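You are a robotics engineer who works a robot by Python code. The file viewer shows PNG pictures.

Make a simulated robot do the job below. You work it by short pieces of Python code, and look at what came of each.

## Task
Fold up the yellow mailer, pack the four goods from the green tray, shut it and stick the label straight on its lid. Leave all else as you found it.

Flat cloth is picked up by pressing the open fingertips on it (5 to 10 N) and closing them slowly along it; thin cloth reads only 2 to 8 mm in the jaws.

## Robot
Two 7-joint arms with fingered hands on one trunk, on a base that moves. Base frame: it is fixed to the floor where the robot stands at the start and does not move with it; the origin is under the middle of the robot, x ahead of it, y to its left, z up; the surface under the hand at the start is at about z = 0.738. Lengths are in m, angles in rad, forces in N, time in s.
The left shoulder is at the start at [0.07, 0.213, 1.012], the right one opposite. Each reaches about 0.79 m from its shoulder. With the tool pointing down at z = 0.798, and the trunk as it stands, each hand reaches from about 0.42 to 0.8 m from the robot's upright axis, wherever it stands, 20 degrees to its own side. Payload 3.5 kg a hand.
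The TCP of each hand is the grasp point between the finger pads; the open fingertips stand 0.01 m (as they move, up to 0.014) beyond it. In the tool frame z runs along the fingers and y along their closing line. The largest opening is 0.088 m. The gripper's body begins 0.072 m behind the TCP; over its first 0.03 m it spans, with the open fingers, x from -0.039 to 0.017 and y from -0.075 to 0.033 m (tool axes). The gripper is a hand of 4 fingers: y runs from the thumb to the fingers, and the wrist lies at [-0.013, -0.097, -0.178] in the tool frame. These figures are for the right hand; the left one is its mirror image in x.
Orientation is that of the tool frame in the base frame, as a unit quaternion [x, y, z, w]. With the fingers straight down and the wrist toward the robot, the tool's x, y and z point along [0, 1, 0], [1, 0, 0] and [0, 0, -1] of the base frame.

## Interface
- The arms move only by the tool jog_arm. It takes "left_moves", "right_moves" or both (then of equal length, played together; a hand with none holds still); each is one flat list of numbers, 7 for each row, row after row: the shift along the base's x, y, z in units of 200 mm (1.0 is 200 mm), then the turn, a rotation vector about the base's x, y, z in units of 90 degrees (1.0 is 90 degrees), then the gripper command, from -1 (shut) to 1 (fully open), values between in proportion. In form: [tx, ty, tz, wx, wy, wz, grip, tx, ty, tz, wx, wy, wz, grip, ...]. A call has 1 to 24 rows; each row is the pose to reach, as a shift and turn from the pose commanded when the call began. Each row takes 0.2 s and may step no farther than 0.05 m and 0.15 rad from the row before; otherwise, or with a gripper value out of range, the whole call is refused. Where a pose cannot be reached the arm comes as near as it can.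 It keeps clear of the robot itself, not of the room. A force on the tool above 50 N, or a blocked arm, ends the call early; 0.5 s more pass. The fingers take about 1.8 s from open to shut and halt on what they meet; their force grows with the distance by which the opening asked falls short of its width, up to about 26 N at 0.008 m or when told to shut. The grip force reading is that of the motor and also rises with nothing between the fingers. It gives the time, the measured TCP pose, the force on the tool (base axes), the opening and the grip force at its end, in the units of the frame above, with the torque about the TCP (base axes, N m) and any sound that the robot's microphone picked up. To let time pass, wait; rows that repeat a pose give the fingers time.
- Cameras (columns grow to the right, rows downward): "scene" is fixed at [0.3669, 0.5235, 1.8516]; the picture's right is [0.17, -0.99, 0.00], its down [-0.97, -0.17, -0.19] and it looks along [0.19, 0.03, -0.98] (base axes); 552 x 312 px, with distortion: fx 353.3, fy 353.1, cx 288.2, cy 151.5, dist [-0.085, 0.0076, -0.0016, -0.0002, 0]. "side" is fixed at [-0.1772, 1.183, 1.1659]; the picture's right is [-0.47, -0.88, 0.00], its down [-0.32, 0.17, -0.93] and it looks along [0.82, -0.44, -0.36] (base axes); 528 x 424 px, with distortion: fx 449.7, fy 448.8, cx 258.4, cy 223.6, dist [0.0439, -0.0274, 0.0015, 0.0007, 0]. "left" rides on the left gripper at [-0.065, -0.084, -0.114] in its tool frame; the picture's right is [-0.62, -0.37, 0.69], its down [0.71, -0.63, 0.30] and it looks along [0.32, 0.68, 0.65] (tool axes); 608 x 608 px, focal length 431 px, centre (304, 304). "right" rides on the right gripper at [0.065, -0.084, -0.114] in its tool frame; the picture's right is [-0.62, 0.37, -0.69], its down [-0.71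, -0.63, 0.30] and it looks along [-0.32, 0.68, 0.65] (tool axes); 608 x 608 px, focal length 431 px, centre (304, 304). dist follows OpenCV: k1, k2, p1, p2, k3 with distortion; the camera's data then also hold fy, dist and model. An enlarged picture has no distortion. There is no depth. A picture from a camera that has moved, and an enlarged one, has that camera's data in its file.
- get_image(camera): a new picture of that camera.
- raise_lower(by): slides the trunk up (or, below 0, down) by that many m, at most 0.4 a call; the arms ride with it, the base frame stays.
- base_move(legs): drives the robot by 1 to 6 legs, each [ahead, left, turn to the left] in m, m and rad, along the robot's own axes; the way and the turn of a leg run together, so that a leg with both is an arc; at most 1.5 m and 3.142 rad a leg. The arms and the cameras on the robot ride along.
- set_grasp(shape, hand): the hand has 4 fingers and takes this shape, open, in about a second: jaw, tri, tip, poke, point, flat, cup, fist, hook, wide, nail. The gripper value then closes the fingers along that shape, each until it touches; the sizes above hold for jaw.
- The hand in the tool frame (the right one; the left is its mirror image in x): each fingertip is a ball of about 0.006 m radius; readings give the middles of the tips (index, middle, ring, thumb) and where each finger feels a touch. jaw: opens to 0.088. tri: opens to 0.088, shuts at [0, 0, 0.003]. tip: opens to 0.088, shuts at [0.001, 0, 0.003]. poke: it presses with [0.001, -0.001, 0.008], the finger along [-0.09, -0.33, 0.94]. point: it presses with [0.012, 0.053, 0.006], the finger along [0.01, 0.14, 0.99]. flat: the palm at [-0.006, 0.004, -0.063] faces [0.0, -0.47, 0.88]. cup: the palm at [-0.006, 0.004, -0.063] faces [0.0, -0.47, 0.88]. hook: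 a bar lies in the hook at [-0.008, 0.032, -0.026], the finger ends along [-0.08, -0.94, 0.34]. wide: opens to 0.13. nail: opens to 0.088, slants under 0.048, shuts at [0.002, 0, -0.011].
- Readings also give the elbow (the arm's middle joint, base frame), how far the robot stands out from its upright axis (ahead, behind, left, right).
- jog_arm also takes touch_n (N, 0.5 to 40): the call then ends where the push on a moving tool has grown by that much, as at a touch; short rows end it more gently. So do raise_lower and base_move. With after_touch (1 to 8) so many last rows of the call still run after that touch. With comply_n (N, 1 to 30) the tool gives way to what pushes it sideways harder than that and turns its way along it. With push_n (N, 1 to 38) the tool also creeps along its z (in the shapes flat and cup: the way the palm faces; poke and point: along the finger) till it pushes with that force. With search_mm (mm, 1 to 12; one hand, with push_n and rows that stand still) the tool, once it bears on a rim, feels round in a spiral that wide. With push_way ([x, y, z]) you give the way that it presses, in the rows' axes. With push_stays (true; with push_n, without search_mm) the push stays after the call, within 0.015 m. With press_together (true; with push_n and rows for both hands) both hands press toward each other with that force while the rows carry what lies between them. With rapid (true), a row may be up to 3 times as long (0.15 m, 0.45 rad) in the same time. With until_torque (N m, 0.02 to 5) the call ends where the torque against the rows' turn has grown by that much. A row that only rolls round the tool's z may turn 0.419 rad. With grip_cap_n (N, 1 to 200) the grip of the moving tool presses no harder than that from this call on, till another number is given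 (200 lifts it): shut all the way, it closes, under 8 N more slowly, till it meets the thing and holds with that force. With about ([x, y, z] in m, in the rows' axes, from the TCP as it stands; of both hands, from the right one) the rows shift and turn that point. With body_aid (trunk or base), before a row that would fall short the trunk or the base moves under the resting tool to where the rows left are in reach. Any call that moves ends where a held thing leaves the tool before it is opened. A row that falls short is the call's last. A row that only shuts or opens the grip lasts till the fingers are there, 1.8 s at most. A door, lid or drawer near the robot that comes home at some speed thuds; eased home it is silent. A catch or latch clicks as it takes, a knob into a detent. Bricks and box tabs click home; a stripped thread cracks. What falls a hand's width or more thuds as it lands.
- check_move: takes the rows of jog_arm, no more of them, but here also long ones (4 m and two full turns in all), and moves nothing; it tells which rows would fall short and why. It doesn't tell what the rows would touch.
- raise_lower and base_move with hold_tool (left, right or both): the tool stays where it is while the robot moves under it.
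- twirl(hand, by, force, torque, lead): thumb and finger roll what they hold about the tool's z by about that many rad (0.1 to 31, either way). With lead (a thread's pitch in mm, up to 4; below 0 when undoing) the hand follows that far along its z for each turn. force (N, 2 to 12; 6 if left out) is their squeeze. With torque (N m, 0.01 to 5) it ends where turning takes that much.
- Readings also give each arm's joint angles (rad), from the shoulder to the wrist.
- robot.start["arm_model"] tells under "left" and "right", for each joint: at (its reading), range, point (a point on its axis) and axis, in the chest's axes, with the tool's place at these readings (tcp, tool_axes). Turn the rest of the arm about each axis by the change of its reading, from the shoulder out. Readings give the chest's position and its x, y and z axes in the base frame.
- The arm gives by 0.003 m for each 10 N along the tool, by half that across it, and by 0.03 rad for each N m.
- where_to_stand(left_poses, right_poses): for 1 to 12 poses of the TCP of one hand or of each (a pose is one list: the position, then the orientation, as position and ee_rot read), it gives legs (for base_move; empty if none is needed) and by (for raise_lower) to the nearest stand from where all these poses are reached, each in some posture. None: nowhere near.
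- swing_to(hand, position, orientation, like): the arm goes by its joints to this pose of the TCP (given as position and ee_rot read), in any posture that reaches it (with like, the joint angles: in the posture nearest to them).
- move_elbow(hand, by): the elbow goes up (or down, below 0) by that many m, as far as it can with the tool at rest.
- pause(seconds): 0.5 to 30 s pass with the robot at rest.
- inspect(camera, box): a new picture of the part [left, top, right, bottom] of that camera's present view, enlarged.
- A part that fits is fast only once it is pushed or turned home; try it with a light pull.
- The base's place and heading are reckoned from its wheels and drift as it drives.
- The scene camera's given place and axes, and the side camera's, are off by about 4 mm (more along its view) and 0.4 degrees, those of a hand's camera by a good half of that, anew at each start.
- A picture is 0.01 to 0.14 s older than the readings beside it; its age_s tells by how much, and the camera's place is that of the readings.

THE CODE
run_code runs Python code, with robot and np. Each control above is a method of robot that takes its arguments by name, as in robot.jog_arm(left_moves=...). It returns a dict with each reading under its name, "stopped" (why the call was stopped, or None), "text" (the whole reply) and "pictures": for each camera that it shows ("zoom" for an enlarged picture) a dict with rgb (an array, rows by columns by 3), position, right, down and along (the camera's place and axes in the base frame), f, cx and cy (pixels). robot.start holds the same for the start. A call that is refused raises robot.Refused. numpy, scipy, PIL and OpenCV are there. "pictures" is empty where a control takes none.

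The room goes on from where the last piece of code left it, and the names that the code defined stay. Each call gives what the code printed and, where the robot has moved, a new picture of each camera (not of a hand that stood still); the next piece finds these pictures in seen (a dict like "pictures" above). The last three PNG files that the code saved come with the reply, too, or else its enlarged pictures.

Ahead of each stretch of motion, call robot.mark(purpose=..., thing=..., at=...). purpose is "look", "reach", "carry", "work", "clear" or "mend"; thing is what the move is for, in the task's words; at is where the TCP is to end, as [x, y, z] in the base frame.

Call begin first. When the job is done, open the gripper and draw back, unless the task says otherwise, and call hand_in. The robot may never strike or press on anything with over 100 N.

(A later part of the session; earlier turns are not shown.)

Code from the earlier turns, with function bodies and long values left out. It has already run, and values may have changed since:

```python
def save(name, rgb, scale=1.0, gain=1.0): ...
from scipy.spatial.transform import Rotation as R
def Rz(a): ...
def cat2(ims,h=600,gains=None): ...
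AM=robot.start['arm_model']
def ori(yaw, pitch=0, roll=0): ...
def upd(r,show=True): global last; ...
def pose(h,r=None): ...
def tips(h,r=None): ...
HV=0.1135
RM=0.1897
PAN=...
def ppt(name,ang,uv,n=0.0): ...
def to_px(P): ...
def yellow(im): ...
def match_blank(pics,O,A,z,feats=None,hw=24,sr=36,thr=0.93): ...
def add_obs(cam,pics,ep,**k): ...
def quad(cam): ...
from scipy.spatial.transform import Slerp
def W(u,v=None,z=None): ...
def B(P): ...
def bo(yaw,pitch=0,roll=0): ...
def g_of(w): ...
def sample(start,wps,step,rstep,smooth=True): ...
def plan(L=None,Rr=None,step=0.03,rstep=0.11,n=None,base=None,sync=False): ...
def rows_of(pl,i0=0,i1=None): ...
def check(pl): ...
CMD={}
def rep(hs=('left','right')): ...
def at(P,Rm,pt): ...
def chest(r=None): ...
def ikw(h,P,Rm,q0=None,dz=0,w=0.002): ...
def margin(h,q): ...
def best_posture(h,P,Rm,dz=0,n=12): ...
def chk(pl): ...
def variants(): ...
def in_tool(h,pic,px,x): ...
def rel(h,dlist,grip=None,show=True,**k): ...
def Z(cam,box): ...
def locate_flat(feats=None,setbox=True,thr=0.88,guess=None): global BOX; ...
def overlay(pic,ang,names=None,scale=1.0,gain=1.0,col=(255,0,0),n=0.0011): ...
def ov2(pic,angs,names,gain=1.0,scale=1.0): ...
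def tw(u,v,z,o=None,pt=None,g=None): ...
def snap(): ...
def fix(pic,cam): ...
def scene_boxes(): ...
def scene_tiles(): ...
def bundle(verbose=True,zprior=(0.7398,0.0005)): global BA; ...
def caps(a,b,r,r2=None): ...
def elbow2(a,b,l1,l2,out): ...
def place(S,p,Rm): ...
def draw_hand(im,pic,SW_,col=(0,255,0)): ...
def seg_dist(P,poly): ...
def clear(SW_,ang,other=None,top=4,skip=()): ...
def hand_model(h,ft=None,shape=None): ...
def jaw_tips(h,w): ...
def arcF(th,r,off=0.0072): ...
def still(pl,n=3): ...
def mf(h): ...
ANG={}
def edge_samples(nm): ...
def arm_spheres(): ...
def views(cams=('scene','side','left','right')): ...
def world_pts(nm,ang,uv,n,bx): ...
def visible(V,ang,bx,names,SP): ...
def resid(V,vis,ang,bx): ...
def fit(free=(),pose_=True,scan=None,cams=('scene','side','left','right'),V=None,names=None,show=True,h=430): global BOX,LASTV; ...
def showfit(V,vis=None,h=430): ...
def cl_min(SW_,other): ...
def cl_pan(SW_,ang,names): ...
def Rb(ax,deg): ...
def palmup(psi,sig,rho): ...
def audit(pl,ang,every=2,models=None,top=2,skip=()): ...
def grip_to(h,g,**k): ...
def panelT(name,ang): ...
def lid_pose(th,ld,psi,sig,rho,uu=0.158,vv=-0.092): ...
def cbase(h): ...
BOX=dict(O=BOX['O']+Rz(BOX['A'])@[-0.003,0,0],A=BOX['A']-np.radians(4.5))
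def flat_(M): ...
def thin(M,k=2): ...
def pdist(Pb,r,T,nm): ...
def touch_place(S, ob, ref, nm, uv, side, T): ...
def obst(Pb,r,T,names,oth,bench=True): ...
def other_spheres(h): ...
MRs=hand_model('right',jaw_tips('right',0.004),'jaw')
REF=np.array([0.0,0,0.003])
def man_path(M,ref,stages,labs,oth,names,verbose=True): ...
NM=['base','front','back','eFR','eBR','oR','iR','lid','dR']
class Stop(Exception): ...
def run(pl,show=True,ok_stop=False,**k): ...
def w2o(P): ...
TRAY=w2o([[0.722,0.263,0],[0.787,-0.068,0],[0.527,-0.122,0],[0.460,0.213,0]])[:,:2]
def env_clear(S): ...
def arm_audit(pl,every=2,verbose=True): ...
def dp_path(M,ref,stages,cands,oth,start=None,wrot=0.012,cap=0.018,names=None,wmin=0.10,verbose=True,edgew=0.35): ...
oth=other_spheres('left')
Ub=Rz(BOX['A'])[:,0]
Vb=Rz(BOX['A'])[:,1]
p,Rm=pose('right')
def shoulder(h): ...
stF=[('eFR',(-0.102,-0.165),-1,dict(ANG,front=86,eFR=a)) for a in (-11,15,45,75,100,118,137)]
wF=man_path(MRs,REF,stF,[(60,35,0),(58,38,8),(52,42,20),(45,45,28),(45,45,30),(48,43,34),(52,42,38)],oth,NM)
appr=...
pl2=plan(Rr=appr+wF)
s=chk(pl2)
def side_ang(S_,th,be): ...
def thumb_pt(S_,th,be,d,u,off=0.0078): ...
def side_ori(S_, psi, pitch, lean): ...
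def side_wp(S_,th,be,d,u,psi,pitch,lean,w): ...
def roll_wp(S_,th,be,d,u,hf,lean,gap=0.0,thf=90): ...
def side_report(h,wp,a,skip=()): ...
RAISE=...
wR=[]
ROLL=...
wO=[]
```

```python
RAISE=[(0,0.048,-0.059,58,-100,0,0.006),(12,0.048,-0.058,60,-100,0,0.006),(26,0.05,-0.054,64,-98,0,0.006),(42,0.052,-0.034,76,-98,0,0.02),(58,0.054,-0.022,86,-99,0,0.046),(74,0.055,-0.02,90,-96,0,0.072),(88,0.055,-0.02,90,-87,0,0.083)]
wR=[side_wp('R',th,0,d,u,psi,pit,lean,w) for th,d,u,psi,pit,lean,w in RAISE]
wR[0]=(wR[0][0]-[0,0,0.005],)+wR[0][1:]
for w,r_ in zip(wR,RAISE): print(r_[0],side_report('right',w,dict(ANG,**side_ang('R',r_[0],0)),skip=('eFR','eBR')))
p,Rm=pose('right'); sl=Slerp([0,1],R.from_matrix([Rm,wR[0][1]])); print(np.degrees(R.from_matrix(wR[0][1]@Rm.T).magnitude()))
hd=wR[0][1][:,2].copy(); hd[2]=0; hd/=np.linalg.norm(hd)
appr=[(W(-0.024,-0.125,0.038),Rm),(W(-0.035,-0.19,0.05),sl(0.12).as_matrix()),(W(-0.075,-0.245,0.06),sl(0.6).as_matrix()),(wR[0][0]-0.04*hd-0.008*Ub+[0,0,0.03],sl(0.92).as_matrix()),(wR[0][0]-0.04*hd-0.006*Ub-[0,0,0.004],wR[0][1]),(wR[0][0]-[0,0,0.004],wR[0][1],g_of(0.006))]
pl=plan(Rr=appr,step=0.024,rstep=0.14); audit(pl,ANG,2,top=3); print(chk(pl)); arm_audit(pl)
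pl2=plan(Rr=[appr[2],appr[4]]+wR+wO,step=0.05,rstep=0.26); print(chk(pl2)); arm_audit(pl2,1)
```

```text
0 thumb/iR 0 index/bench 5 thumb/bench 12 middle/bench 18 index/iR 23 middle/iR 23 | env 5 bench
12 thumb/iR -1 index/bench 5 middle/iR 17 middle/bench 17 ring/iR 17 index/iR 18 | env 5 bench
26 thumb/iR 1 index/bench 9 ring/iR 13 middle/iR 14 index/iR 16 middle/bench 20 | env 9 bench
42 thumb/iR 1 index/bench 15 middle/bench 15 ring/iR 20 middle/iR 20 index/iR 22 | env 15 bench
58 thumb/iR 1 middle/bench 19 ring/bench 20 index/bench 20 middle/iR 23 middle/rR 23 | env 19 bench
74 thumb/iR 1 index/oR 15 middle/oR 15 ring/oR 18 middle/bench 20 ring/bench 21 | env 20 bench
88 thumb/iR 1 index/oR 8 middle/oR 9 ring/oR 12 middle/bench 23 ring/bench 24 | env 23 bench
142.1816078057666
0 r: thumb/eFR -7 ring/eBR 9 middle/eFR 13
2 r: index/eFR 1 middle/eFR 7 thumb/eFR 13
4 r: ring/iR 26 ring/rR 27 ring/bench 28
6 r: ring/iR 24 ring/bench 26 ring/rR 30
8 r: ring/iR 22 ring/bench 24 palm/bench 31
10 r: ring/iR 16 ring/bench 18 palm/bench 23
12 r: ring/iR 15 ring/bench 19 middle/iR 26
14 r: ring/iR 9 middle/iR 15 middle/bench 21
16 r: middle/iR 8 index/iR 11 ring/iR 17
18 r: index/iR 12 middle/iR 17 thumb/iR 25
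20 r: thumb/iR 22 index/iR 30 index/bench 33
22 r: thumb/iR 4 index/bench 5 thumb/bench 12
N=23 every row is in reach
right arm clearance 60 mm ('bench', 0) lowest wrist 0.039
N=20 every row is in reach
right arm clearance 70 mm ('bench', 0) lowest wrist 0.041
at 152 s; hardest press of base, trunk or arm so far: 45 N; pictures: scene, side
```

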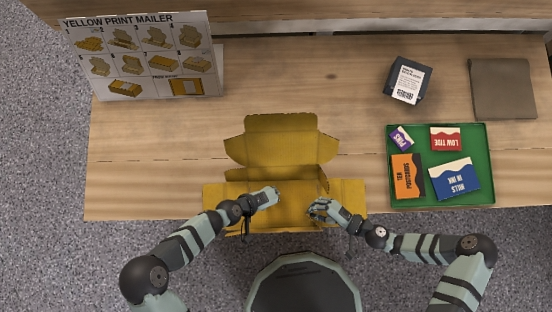

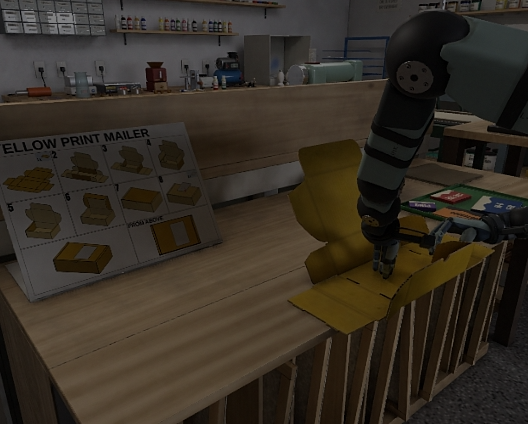

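```python
robot.mark(purpose="reach",thing="yellow mailer's right side wall",at=appr[-1][0].round(3).tolist())
run(plan(Rr=appr[:-1],step=0.026,rstep=0.14),show=False)
run(plan(Rr=appr[-1:],step=0.008),touch_n=3,ok_stop=True)
V=views(); fit(['back','eBR','front','eFR'],scan={'eFR':np.arange(40,110,4.)},V=V,h=330); print(B(tips('right')))
```

```text
t 158.8 stopped: None ["right joints allow a turn about the tool's z of: [3.665, -2.443]", 'hardest press of base, trunk or arm so far: 45 N', 'stops so far: 1']
  left tcp [0.0084 0.041  0.0137] F [-2.   1.1 20.2]
  right tcp [-0.06  -0.24  -0.023] idx [-0.0542 -0.2387 -0.0301] thb [-0.0605 -0.2384 -0.0141] F [ 0.2 -0.2  0.5] w 0.0065 g 0.1 q [ 1.35  1.22  0.49  1.94 -0.64 -0.17  0.98] {}
box [0.4072 0.5414] 12.65 moved [ 0.3 -0.2] -0.02 {'front': 80.6, 'eFL': -11.1, 'eFR': 66.8, 'back': 57.6, 'lid': 0.4, 'dR': 15.7, 'eBR': 68.1, 'eBL': -0.1, 'tuck': 0.9} med 0.55 n 805
[[-0.0543 -0.2385 -0.0301]
 [-0.0655 -0.2314 -0.0321]
 [-0.0786 -0.2268 -0.0317]
 [-0.0607 -0.2382 -0.0141]]
at 159 s; hardest press of base, trunk or arm so far: 45 N; pictures: scene, right, side, fit.png
```

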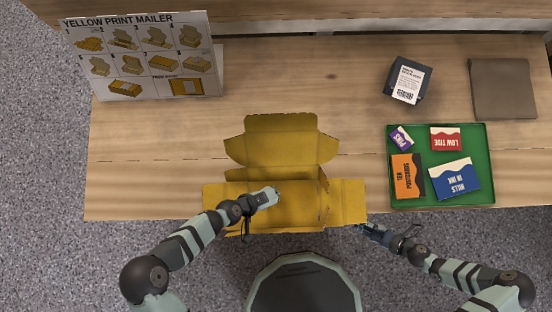

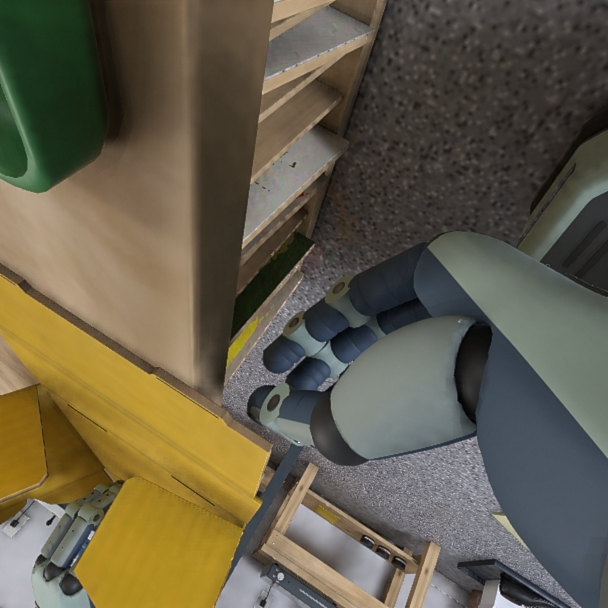

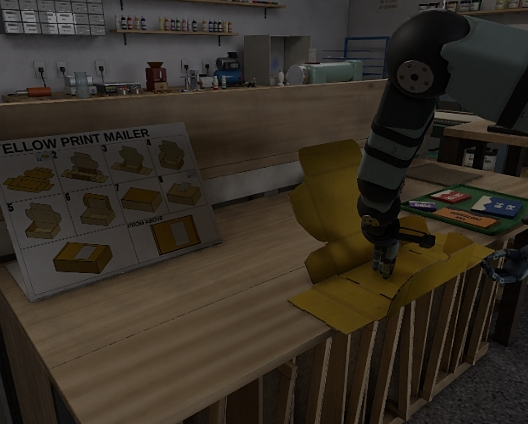

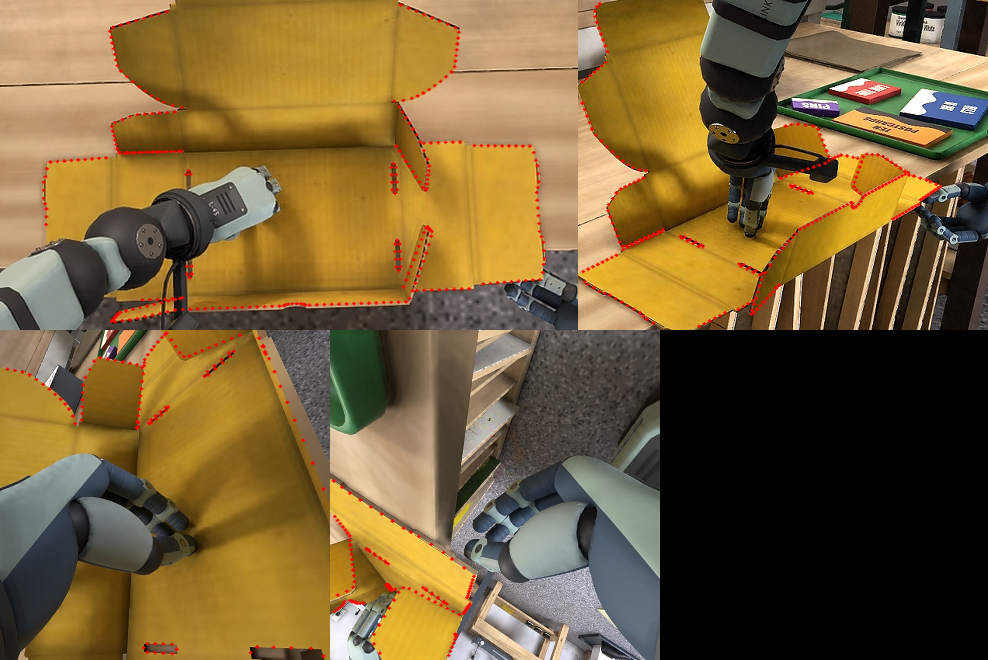

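```python
wR=[side_wp('R',th,0,d,u,psi,pit,lean,w) for th,d,u,psi,pit,lean,w in RAISE]
robot.mark(purpose="work",thing="yellow mailer: raise the right side wall",at=wR[-1][0].round(3).tolist())
run(still(plan(Rr=wR[1:],step=0.012,rstep=0.1),2)); print(mf('right'))
ANG.update(oR=86,rR=1,iR=1,eFR=86,eBR=86); V=views(); fit(['oR','iR','back','eBR','front','eFR'],scan={'oR':np.arange(70,100,3.),'back':np.arange(40,70,3.),'front':np.arange(60,90,3.)},V=V,h=330)
```

```text
t 162.9 stopped: None ["right joints allow a turn about the tool's z of: [3.142, -3.142]", 'hardest press of base, trunk or arm so far: 45 N', 'stops so far: 1']
  left tcp [0.0082 0.0413 0.0133] F [-3.1  1.5 20.6]
  right tcp [-0.0189 -0.1331  0.0857] idx [-0.0131 -0.1325  0.04  ] thb [-0.0184 -0.1312  0.1403] F [-0.9 -0.1 -0.5] w 0.0777 g 0.1 q [ 1.98  0.94  0.57  1.99  0.09 -0.39  1.17] {'right_touch': [None, None, None, [-0.0007, -0.0549, 0.0041]]}
[-0.16 -0.61 -0.24]
box [0.407  0.5414] 12.66 moved [-0.2  0.1] 0.01 {'front': 74.5, 'eFL': -11.1, 'eFR': 84.0, 'back': 56.4, 'lid': 0.4, 'dR': 15.7, 'eBR': 82.8, 'eBL': -0.1, 'tuck': 0.9, 'oR': 79.7, 'rR': 1.0, 'iR': 12.0} med 0.53 n 719
at 163 s; hardest press of base, trunk or arm so far: 45 N; pictures: scene, right, side, fit.png
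```

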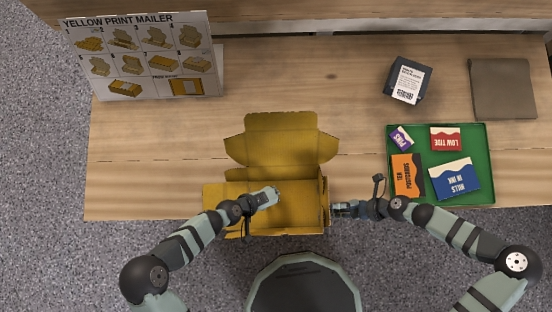

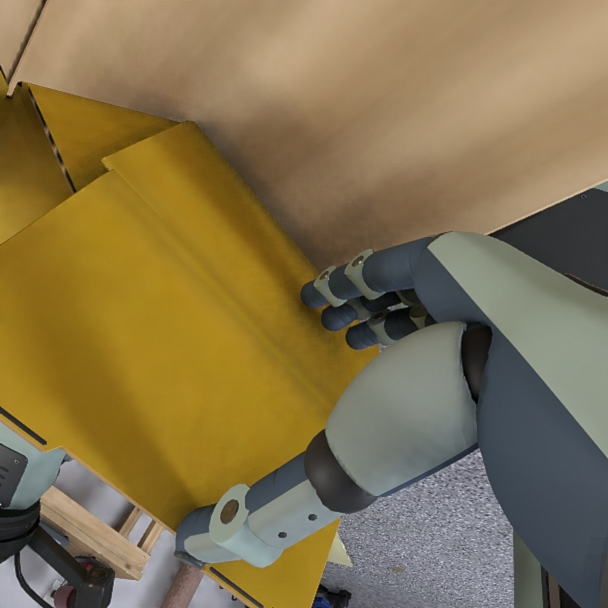

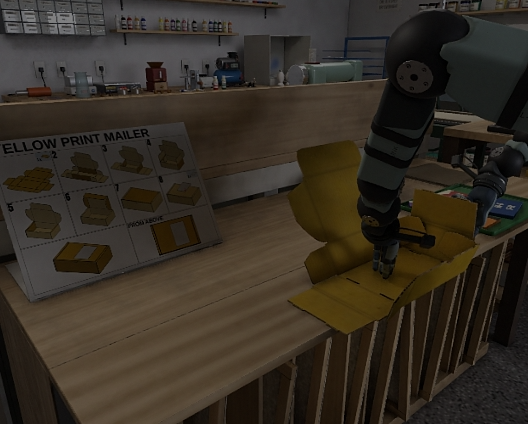

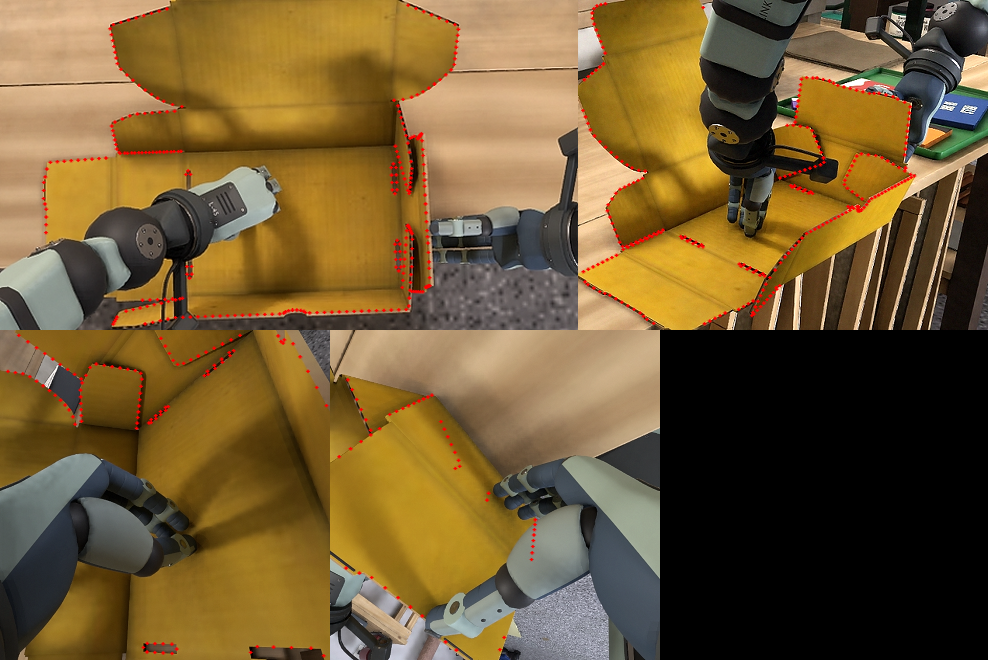

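```python
print(last['right_fingertips'])
ROLL=[(88,8,0.045,0.036,0,0.001),(90,24,0.046,0.038,0,0.0005),(91,46,0.048,0.04,3,0),(91,68,0.049,0.04,6,0),(91,90,0.049,0.036,8,0)]
wO=[roll_wp('R',th,be,d,-0.02,hf,lean,gap)[0] for th,be,d,hf,lean,gap in ROLL]
print([round((w[2]+1)*0.044,3) for w in wO])
p,Rm=pose('right')
pl=plan(Rr=[(p-[0,0,0.008],Rm,wO[0][2])]+wO,step=0.009,rstep=0.1); s=chk(pl); print(s)
if 'short' not in s:
    robot.mark(purpose="work",thing="yellow mailer: roll the right inner wall over",at=wO[-1][0].round(3).tolist())
    run(still(pl,2)); print(mf('right'),last['right_fingertips'])
    ANG.update(oR=90,rR=45,iR=45,eFR=90,eBR=92); V=views(); fit(['oR','rR','iR','back','eBR','front','eFR'],scan={'back':np.arange(50,90,3.),'front':np.arange(65,92,3.),'iR':np.arange(20,70,4.)},V=V,h=330)
```

```text
[[0.0058, 0.0456, 0.003], [-0.0087, 0.0468, 0.0037], [-0.0227, 0.0485, -0.0004], [0.0006, -0.0546, -0.001]]
[0.074, 0.074, 0.073, 0.07, 0.065]
N=12 every row is in reach
t 166.2 stopped: None ["right joints allow a turn about the tool's z of: [2.094, -1.222]", 'hardest press of base, trunk or arm so far: 45 N', 'stops so far: 1']
  left tcp [0.0084 0.0411 0.0139] F [-2.5  1.2 21.2]
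  right tcp [-0.019  -0.0892  0.0619] idx [-0.0105 -0.12    0.0366] thb [-0.0214 -0.0542  0.0845] F [-0.1 -3.2  3.9] w 0.0656 g 0.1 q [ 2.18  0.14  0.72  2.01  0.74 -0.15  1.82] {'right_touch': [None, None, None, [-0.0016, -0.039, 0.0066]]}
[-0.41 -2.84  7.21] [[0.0051, 0.0403, 0.0034], [-0.0084, 0.0391, 0.0026], [-0.0237, 0.0389, 0.0003], [0.0006, -0.0417, 0.0019]]
box [0.4067 0.5414] 12.56 moved [-0.3  0.1] -0.1 {'front': 70.7, 'eFL': -11.1, 'eFR': 91.8, 'back': 57.2, 'lid': 0.4, 'dR': 15.7, 'eBR': 95.4, 'eBL': -0.1, 'tuck': 0.9, 'oR': 83.3, 'rR': 49.7, 'iR': 51.5} med 0.62 n 618
at 166 s; hardest press of base, trunk or arm so far: 45 N; pictures: scene, right, side, fit.png
```

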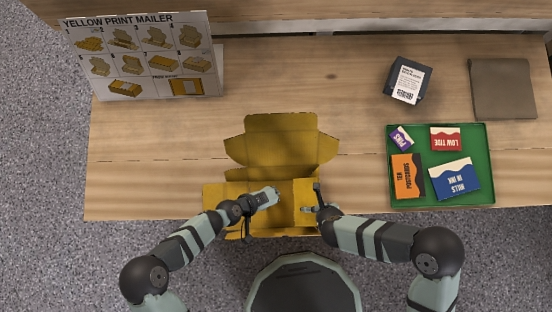

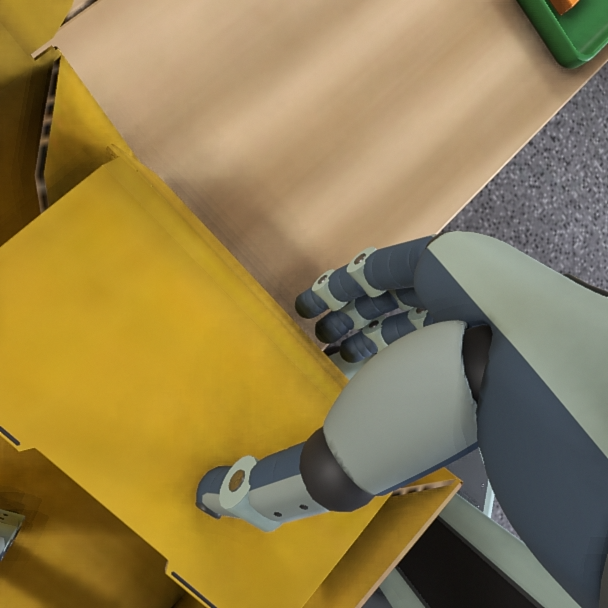

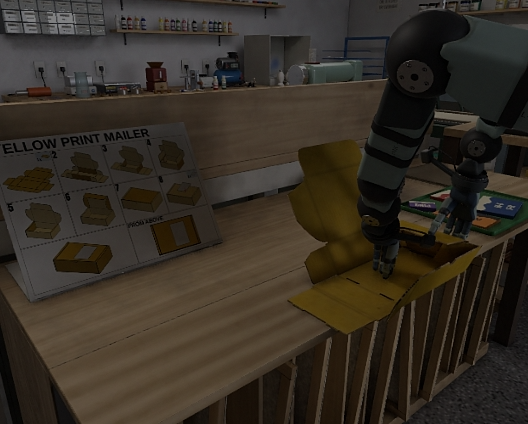

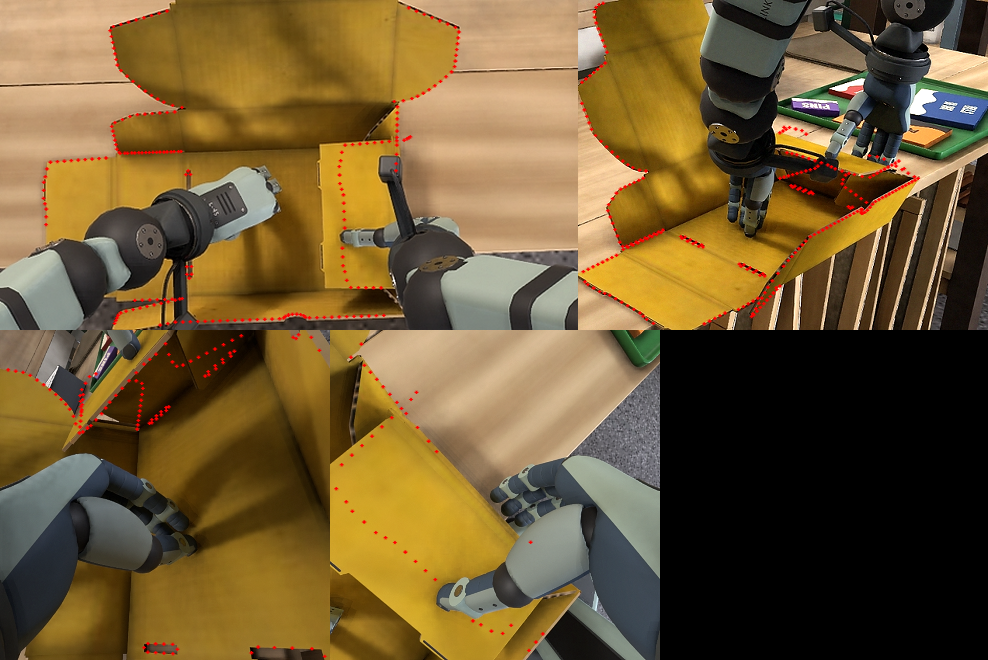

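```python
ANG.update(oR=98,rR=35,iR=40,eFR=100,eBR=122)
fit(['oR','rR','iR','back','eBR','front','eFR'],scan={'oR':np.arange(88,112,2.),'iR':np.arange(15,70,3.),'eBR':np.arange(90,142,4.),'eFR':np.arange(85,135,4.)},V=V,show=False)
fit(['oR','rR','iR','back','eBR','front','eFR'],V=V,show=False)
nm_=['oR','rR','iR','eBR','eFR']
a=overlay(Z('left',[110,0,470,260]),ANG,nm_,gain=1.6,n=0); b=overlay(Z('side',[385,210,485,290]),ANG,nm_,gain=4,n=0); c=overlay(Z('right',[0,20,330,350]),ANG,nm_,gain=1.3,n=0)
save('a.png',cat2([a,b,c],520))
```

```text
box [0.4068 0.5415] 12.58 moved [0.1 0. ] 0.03 {'front': 70.7, 'eFL': -11.1, 'eFR': 132.5, 'back': 57.2, 'lid': 0.4, 'dR': 15.7, 'eBR': 132.2, 'eBL': -0.1, 'tuck': 0.9, 'oR': 99.8, 'rR': 36.5, 'iR': 41.2} med 0.56 n 617
box [0.4068 0.5415] 12.58 moved [-0. -0.] -0.0 {'front': 70.7, 'eFL': -11.1, 'eFR': 132.4, 'back': 57.2, 'lid': 0.4, 'dR': 15.7, 'eBR': 132.3, 'eBL': -0.1, 'tuck': 0.9, 'oR': 99.8, 'rR': 37.0, 'iR': 40.6} med 0.56 n 617
at 166 s; hardest press of base, trunk or arm so far: 45 N; pictures: a.png
```

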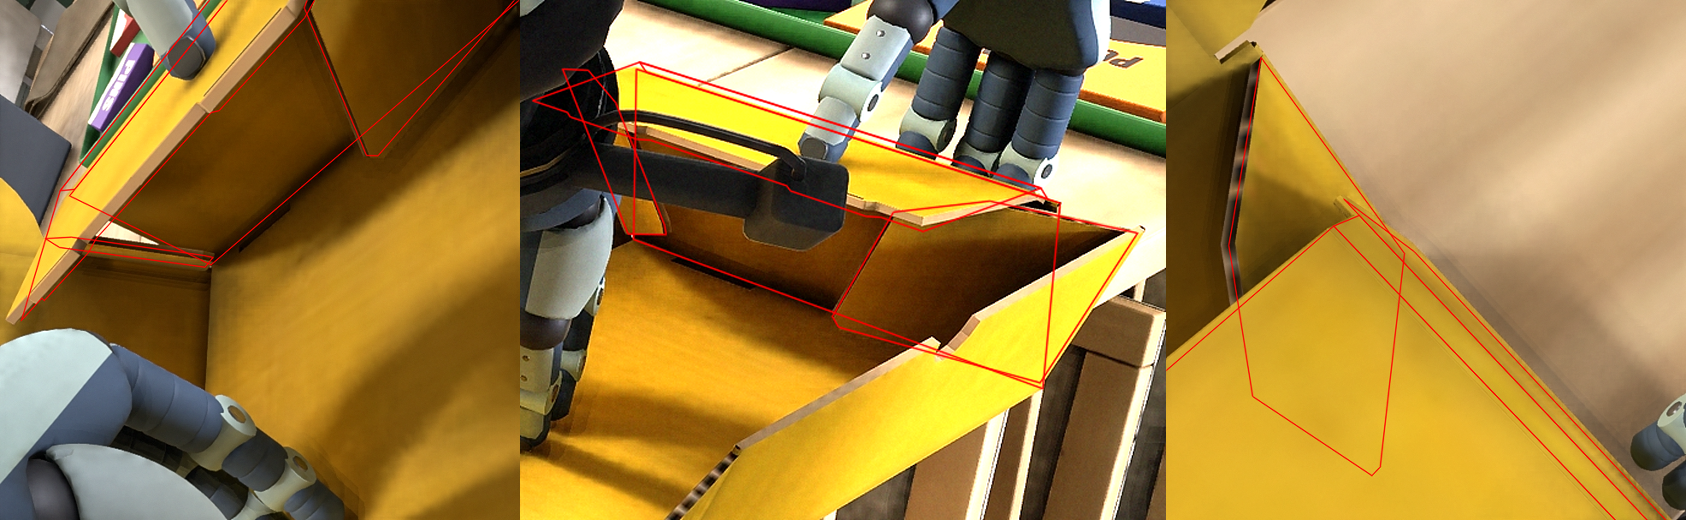

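```python
MLs=hand_model('left',jaw_tips('left',0.004),'jaw'); othR=other_spheres('right')
NML=['base','front','back','eFL','eBL','oL','iL','lid','dL','iR']
def mirl(labs): return [(-a,b,-c) for a,b,c in labs]
stB=[('eBL',(0.104 if a>0 else 0.108,0.164 if a<30 else 0.167),-1,dict(ANG,back=60,eBL=a)) for a in (0,25,50,75,100,118,133)]
wB=man_path(MLs,REF,stB,mirl([(66,30,27),(54,30,30),(45,30,30),(38,30,30),(35,30,30),(35,30,30),(35,33,30)]),othR,NML)
p,Rm=pose('left'); Ub=Rz(BOX['A'])[:,0]; Vb=Rz(BOX['A'])[:,1]
appr=[(p+[0,0,0.02],Rm,g_of(0.012)),(W(0.02,0.13,0.045),bo(-68,14,-10),g_of(0.006)),(W(0.06,0.215,0.04),wB[0][1],g_of(0.004)),(wB[0][0]+0.014*Ub+0.04*Vb+[0,0,0.003],wB[0][1]),(wB[0][0]+0.010*Ub,wB[0][1])]
pl=plan(L=appr,step=0.024,rstep=0.13,base={'left':cbase('left')}); audit(pl,ANG,1,top=3); pl2=plan(L=appr+wB); print(chk(pl2)); arm_audit(pl2)
```

```text
0 [0.105 0.166 0.025] clear 12 bench thumb [0.112 0.186]
25 [0.079 0.166 0.035] clear 21 bench index [0.133 0.158]
50 [0.059 0.158 0.046] clear 30 oL index [0.11  0.163]
75 [0.045 0.14  0.054] clear 38 oL index [0.111 0.165]
100 [0.039 0.116 0.058] clear 34 back index [0.111 0.167]
118 [0.04  0.098 0.057] clear 26 back index [0.129 0.166]
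133 [0.046 0.083 0.054] clear 20 back index [0.129 0.168]
0 l: thumb/base 14 index/base 15 middle/base 15
1 l: thumb/base 23 index/base 25 middle/base 25
2 l: thumb/base 26 thumb/bench 28 middle/base 28
3 l: thumb/base 28 thumb/oL 29 thumb/bench 31
4 l: thumb/oL 31 thumb/bench 33 middle/oL 34
5 l: thumb/oL 31 thumb/bench 33 ring/oL 33
6 l: ring/eBL 24 thumb/oL 29 ring/oL 31
7 l: ring/eBL 15 middle/eBL 27 thumb/rL 28
8 l: ring/eBL 17 middle/eBL 22 thumb/iL 27
9 l: middle/eBL 18 ring/eBL 23 index/eBL 23
10 l: index/eBL 9 middle/eBL 16 ring/bench 20
11 l: index/eBL 15 ring/bench 16 thumb/bench 17
12 l: index/eBL 13 ring/bench 13 thumb/bench 14
13 l: thumb/eBL 5 index/eBL 10 ring/bench 12
N=18 left hand would fall short: row 9, 10, 11 (row 9: the arm would meet the robot's body; short by 0.013 m and 0.0 rad; another posture of the arm reaches the last pose; with body_aid the robot looks for a place from which the rows are in reach)
left arm clearance 40 mm ('bench', 17) lowest wrist 0.082
at 166 s; hardest press of base, trunk or arm so far: 45 N; pictures: scene, side
```

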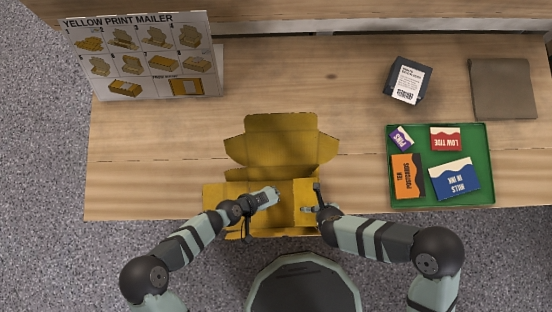

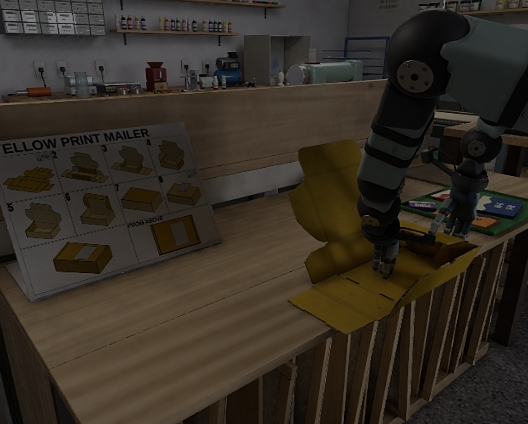

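```python
import inspect as _i, time
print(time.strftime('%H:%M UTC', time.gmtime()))
print(BOX, ANG)
for h in ('left','right'):
    P,R=pose(h); print(h, np.round(B(P),4), np.round(B(tips(h)),4) if np.ndim(tips(h))==1 else np.round([B(t) for t in tips(h)],4))
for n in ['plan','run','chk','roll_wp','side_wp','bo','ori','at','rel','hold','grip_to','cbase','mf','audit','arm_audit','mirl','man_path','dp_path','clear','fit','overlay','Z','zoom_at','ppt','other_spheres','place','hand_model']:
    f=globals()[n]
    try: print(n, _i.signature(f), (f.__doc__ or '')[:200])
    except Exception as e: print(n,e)
print(len(wB), len(appr))
for w in appr+wB:
    print(np.round(B(w[0]),4), np.round(w[1].T if isinstance(w[1],np.ndarray) else w[1].as_matrix().T,2).tolist(), w[2:] )
```

```text
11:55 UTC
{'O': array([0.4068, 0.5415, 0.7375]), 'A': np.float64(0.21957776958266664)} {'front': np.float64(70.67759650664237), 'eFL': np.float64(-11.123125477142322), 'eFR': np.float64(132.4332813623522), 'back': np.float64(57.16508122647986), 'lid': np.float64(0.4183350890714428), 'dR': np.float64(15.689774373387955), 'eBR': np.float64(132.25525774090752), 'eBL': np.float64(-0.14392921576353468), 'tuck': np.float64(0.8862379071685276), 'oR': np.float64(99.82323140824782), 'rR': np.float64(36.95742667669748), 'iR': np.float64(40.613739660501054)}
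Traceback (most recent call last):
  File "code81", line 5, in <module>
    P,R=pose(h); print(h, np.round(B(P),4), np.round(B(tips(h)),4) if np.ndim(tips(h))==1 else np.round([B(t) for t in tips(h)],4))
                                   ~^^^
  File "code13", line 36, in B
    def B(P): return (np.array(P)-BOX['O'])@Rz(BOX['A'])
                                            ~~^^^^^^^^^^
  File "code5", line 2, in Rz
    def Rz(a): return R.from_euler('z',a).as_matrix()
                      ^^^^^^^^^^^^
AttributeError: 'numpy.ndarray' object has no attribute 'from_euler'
at 166 s; hardest press of base, trunk or arm so far: 45 N; pictures: none, as the robot has not moved
```

```python
from scipy.spatial.transform import Rotation as R
for h in ('left','right'):
    P_,R_=pose(h); print(h, np.round(B(P_),4), np.round([B(t) for t in tips(h)],4).tolist())
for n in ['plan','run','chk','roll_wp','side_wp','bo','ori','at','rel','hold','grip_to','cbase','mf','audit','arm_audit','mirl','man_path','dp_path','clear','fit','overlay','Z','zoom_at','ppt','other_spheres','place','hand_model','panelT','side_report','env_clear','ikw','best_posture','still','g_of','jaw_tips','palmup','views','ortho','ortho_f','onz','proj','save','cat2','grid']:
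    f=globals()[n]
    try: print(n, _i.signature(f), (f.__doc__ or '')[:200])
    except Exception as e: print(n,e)
print(len(wB), len(appr))
for w in appr+wB:
    print(np.round(B(w[0]),4), np.round((Rz(BOX['A']).T@w[1]).T,2).tolist(), w[2:] )
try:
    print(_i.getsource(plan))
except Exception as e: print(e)
```

```text
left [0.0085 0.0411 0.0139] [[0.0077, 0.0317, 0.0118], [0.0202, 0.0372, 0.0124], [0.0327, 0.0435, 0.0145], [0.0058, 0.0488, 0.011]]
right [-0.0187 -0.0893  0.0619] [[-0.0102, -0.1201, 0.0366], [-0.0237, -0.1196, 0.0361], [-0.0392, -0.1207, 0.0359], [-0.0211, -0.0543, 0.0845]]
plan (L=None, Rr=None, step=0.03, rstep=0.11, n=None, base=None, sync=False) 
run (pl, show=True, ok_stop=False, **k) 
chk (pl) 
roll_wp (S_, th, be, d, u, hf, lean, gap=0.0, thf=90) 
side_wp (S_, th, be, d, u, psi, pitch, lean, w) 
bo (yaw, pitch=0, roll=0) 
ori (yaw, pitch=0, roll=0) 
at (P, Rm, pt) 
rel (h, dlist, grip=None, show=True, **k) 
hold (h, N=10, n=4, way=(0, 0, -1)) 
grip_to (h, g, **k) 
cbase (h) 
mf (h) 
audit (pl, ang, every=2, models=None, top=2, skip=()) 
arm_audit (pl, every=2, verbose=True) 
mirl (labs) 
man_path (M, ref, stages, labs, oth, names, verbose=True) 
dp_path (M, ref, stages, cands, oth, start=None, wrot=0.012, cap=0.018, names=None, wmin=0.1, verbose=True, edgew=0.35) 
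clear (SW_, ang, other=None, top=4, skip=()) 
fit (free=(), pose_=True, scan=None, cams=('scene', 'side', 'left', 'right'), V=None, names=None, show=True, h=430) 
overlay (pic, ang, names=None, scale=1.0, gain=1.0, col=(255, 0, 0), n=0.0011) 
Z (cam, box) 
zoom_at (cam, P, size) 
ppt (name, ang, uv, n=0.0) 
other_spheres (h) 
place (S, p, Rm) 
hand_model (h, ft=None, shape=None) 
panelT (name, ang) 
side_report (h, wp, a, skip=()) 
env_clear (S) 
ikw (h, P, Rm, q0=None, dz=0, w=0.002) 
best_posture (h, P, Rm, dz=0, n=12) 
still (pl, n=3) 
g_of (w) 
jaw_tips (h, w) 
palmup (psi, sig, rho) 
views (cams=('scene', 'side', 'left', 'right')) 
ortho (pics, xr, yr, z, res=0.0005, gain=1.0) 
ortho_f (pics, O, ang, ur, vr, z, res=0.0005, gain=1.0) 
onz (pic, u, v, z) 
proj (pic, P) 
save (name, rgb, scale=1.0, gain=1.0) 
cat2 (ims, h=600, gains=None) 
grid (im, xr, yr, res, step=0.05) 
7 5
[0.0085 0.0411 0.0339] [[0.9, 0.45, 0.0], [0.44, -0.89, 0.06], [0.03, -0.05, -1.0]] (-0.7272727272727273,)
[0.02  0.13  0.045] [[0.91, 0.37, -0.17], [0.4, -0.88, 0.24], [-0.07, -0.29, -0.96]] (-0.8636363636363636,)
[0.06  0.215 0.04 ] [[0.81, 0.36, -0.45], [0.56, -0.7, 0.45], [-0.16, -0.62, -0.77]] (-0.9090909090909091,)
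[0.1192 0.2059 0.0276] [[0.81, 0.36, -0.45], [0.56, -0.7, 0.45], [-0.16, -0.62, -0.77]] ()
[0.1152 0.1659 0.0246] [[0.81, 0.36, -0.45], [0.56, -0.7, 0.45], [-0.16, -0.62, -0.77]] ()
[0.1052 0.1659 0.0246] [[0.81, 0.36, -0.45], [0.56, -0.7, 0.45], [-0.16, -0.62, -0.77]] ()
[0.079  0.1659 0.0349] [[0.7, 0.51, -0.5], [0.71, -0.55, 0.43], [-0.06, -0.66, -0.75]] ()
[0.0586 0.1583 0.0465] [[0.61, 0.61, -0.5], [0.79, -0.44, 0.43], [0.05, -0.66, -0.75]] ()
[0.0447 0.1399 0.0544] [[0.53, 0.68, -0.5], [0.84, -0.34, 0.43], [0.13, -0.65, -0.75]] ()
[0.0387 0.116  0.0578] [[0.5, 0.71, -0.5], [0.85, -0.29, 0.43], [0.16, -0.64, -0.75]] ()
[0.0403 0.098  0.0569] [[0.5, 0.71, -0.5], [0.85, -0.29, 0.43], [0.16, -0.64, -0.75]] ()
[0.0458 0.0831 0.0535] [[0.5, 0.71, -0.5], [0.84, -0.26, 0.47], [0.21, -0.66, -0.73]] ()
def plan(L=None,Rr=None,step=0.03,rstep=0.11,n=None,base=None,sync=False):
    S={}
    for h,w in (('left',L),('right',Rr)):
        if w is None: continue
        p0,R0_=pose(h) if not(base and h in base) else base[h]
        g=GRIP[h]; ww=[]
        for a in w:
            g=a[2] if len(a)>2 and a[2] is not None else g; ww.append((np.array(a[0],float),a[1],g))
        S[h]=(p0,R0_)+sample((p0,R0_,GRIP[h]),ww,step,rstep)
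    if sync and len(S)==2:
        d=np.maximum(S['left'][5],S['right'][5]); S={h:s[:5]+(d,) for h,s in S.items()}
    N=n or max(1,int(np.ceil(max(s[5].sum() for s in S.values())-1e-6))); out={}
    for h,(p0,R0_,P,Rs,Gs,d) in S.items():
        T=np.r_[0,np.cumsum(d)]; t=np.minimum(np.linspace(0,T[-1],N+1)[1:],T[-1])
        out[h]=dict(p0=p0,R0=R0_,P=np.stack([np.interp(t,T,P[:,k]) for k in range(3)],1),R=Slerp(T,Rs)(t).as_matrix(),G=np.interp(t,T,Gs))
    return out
at 166 s; hardest press of base, trunk or arm so far: 45 N; pictures: none, as the robot has not moved
```

```python
print(PAN)
V=views(); fit([],pose_=False,V=V,h=330)
```

```text
{'base': (None, None, None, [(0.0745, 0.1135), (0.0745, -0.1135), (-0.0745, -0.1135), (-0.0745, 0.1135)]), 'front': ('base', (-0.0745, 0), (0, 1), [(-0.0745, 0.1107), (-0.1425, 0.1107), (np.float64(-0.1425), np.float64(0.0108)), (np.float64(-0.138290482243984), np.float64(0.009977898951121897)), (np.float64(-0.13472182540694796), np.float64(0.007636753236814714)), (np.float64(-0.13233732514237584), np.float64(0.00413298106954297)), (np.float64(-0.13149999999999998), np.float64(6.6130927153957075e-19)), (np.float64(-0.13233732514237584), np.float64(-0.0041329810695429695)), (np.float64(-0.13472182540694796), np.float64(-0.007636753236814713)), (np.float64(-0.138290482243984), np.float64(-0.009977898951121897)), (np.float64(-0.1425), np.float64(-0.0108)), (-0.1425, -0.1107), (-0.0745, -0.1107)]), 'back': ('base', (0.0745, 0), (0, -1), [(0.0745, 0.1107), (0.143, 0.1107), (0.143, -0.1107), (0.0745, -0.1107)]), 'eFL': ('front', (0, 0.1107), (1, 0), [(-0.0777, 0.1107), (-0.0777, 0.177), (-0.081, 0.1805), (-0.1245, 0.1805), (-0.1375, 0.156), (-0.1405, 0.1107)]), 'eFR': ('front', (0, -0.1107), (-1, 0), [(-0.0777, -0.1107), (-0.0777,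 -0.177), (-0.081, -0.1805), (-0.1245, -0.1805), (-0.1375, -0.156), (-0.1405, -0.1107)]), 'eBL': ('back', (0, 0.1107), (1, 0), [(0.0777, 0.1107), (0.0777, 0.177), (0.081, 0.1805), (0.1245, 0.1805), (0.1375, 0.156), (0.1405, 0.1107)]), 'eBR': ('back', (0, -0.1107), (-1, 0), [(0.0777, -0.1107), (0.0777, -0.177), (0.081, -0.1805), (0.1245, -0.1805), (0.1375, -0.156), (0.1405, -0.1107)]), 'oL': ('base', (0, 0.1135), (1, 0), [(0.0755, 0.1135), (0.0755, 0.1823), (-0.0755, 0.1823), (-0.0755, 0.1135)]), 'rL': ('oL', (0, 0.1823), (1, 0), [(0.0715, 0.1823), (0.0713, 0.1897), (-0.0713, 0.1897), (-0.0715, 0.1823)]), 'iL': ('rL', (0, 0.1897), (1, 0), [(0.0713, 0.1897), (0.0685, 0.255), (0.055, 0.255), (0.052, 0.258), (0.027, 0.258), (0.024, 0.255), (-0.024, 0.255), (-0.027, 0.258), (-0.052, 0.258), (-0.055, 0.255), (-0.0685, 0.255), (-0.0713, 0.1897)]), 'oR': ('base', (0, -0.1135), (-1, 0), [(0.0755, -0.1135), (0.0755, -0.1823), (-0.0755, -0.1823), (-0.0755, -0.1135)]), 'rR': ('oR', (0, -0.1823), (-1, 0), [(0.0715, -0.1823), (0.0713, -0.1897), (-0.0713, -0.1897), (-0.0715, -0.1823)]), 'iR': ('rR', (0, -0.1897), (-1, 0), [(0.0713, -0.1897), (0.0685, -0.255), (0.055, -0.255), (0.052, -0.258), (0.027, -0.258), (0.024, -0.255), (-0.024, -0.255), (-0.027, -0.258), (-0.052, -0.258), (-0.055, -0.255), (-0.0685, -0.255), (-0.0713, -0.1897)]), 'lid': ('back', (0.143, 0), (0, -1), [(0.143, 0.103), (0.288, 0.103), (0.288, -0.103), (0.143, -0.103)]), 'dL': ('lid', (0, 0.103), (1, 0), [(0.146, 0.103), (0.1475, 0.11), (0.153, 0.121), (0.163, 0.132), (0.176, 0.1425), (0.191, 0.1525), (0.207, 0.1617), (0.261, 0.1617), (0.281, 0.103)]), 'dR': ('lid', (0, -0.103), (-1, 0), [(0.146, -0.103), (0.1475, -0.11), (0.153, -0.121), (0.163, -0.132), (0.176, -0.1425), (0.191, -0.1525), (0.207, -0.1617), (0.261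, -0.1617), (0.281, -0.103)]), 'tuck': ('lid', (0.288, 0), (0, -1), [(0.288, 0.098), (np.float64(0.332), np.float64(0.098)), (np.float64(0.3388883017825716), np.float64(0.09662983158520316)), (np.float64(0.3447279220613579), np.float64(0.09272792206135785)), (np.float64(0.34862983158520316), np.float64(0.08688830178257162)), (np.float64(0.35000000000000003), np.float64(0.08)), (np.float64(0.35000000000000003), np.float64(-0.08)), (np.float64(0.34862983158520316), np.float64(-0.08688830178257162)), (np.float64(0.3447279220613579), np.float64(-0.09272792206135785)), (np.float64(0.3388883017825716), np.float64(-0.09662983158520316)), (np.float64(0.332), np.float64(-0.098)), (0.288, -0.098)])}
box [0.4068 0.5415] 12.58 moved [0. 0.] 0.0 {'front': 70.7, 'eFL': -11.1, 'eFR': 132.4, 'back': 57.2, 'lid': 0.4, 'dR': 15.7, 'eBR': 132.3, 'eBL': -0.1, 'tuck': 0.9, 'oR': 99.8, 'rR': 37.0, 'iR': 40.6} med 0.57 n 610
at 166 s; hardest press of base, trunk or arm so far: 45 N; pictures: fit.png
```

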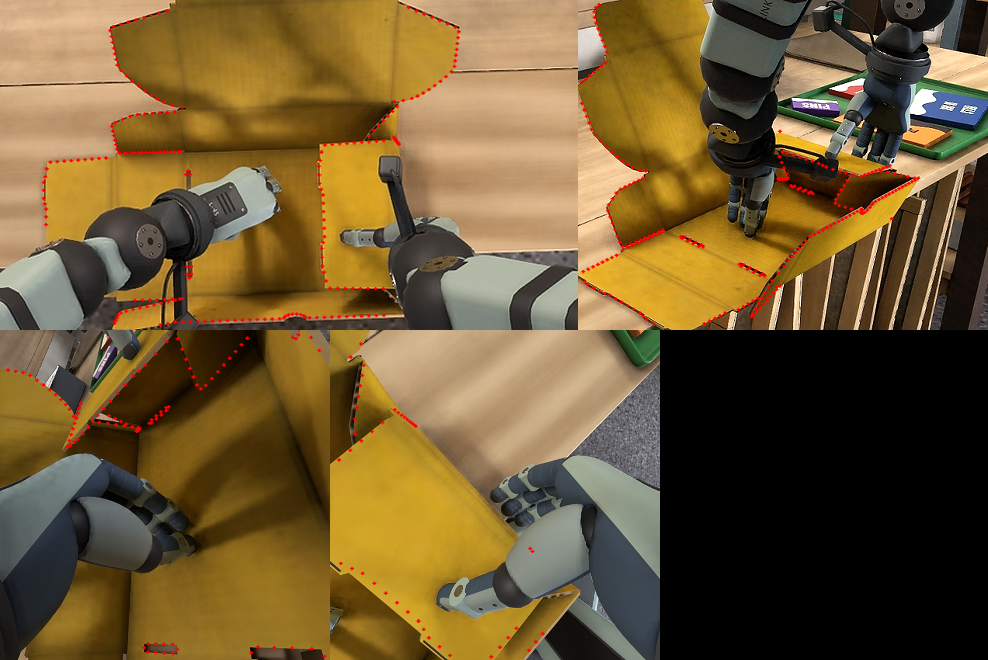

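```python
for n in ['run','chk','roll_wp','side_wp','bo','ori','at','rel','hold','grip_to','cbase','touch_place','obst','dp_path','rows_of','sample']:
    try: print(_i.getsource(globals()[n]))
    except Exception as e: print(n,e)
save('a.png',cat2([V['scene']['rgb'] if isinstance(V,dict) else V[0]['rgb']],h=50))
```

```text
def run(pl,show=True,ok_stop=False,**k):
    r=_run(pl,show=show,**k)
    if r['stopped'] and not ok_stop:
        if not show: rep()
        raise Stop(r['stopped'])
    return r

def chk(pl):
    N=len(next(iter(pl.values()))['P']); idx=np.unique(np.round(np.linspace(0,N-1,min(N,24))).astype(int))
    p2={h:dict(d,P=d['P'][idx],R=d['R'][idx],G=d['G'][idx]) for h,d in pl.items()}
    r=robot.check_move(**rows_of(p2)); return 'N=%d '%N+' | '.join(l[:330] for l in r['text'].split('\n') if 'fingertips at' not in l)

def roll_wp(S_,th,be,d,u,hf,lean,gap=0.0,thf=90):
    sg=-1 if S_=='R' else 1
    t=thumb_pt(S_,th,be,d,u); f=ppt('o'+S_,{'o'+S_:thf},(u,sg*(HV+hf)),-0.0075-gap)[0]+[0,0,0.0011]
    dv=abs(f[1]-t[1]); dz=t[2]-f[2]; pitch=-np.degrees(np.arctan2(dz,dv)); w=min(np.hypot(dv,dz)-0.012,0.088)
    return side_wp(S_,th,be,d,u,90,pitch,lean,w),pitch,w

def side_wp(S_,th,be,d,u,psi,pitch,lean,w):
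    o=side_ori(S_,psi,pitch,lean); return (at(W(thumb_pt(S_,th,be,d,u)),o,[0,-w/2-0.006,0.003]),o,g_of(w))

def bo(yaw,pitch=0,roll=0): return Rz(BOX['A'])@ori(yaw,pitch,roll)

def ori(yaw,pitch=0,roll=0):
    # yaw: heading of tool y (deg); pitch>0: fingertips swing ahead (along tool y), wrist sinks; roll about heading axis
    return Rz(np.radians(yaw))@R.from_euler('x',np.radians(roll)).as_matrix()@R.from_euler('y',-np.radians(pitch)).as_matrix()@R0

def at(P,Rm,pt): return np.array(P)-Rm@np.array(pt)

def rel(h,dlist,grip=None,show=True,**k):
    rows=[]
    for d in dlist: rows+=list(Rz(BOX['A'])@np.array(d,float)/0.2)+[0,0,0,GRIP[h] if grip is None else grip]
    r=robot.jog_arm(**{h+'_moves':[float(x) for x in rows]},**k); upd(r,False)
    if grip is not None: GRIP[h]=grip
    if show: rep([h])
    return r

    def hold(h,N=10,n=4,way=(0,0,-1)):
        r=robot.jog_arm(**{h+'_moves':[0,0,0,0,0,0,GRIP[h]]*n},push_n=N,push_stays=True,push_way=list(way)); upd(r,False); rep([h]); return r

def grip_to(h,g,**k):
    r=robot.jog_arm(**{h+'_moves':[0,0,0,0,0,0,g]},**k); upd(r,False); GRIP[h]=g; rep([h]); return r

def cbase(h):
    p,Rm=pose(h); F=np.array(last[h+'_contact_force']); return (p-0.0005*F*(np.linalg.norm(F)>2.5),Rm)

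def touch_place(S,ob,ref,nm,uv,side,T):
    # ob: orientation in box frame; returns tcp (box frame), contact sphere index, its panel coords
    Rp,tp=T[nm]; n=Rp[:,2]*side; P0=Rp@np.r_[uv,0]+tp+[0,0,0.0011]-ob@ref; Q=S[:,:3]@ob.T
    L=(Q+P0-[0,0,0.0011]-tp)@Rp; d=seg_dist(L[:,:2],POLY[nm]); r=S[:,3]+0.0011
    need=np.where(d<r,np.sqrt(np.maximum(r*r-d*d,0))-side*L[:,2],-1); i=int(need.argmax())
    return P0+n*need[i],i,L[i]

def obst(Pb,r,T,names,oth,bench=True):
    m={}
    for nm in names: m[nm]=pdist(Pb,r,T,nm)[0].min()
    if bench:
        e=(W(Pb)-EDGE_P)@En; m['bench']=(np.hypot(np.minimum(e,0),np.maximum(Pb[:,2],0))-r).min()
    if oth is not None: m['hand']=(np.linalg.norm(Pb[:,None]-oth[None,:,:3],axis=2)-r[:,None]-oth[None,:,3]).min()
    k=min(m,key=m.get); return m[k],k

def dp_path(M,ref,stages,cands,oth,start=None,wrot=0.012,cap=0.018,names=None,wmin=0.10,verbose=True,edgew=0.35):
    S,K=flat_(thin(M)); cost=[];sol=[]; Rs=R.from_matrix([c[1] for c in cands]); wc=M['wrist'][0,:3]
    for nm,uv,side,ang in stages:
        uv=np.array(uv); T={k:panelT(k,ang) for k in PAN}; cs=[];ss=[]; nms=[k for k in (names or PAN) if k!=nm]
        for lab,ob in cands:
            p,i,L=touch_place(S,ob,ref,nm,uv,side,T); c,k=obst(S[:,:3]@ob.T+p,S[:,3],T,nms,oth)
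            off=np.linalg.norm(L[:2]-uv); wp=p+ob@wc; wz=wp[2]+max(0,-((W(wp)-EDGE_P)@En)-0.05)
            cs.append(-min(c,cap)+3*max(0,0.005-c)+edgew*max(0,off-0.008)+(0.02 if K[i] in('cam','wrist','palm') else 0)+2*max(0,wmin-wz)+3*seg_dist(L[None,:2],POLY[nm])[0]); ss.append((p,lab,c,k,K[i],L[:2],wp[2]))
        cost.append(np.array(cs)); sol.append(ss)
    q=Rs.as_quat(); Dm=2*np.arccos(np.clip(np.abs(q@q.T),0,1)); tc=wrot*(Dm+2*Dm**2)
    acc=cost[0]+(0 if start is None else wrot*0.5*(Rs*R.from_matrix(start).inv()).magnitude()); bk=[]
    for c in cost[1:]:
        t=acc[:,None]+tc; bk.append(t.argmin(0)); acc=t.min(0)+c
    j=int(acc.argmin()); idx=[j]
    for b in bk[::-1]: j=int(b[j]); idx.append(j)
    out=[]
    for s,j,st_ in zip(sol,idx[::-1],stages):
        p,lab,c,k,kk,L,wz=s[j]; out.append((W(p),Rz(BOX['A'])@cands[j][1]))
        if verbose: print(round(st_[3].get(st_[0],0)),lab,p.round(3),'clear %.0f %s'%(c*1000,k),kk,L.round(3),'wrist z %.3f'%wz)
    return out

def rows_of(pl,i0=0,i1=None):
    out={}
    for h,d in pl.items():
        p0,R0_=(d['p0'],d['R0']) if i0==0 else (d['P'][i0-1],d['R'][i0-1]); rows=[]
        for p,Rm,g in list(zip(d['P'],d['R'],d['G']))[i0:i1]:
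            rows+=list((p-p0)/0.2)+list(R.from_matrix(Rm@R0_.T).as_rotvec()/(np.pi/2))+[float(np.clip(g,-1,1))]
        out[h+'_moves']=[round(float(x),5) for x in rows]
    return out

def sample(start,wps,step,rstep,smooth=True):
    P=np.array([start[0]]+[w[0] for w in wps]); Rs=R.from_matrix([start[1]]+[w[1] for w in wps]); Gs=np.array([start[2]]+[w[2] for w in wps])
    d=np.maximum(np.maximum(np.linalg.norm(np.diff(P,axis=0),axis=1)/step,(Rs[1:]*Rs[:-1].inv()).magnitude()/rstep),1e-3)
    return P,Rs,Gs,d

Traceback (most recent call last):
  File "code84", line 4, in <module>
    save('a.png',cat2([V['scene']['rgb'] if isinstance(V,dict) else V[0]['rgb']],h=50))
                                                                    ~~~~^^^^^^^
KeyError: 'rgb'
at 166 s; hardest press of base, trunk or arm so far: 45 N; pictures: none, as the robot has not moved
```

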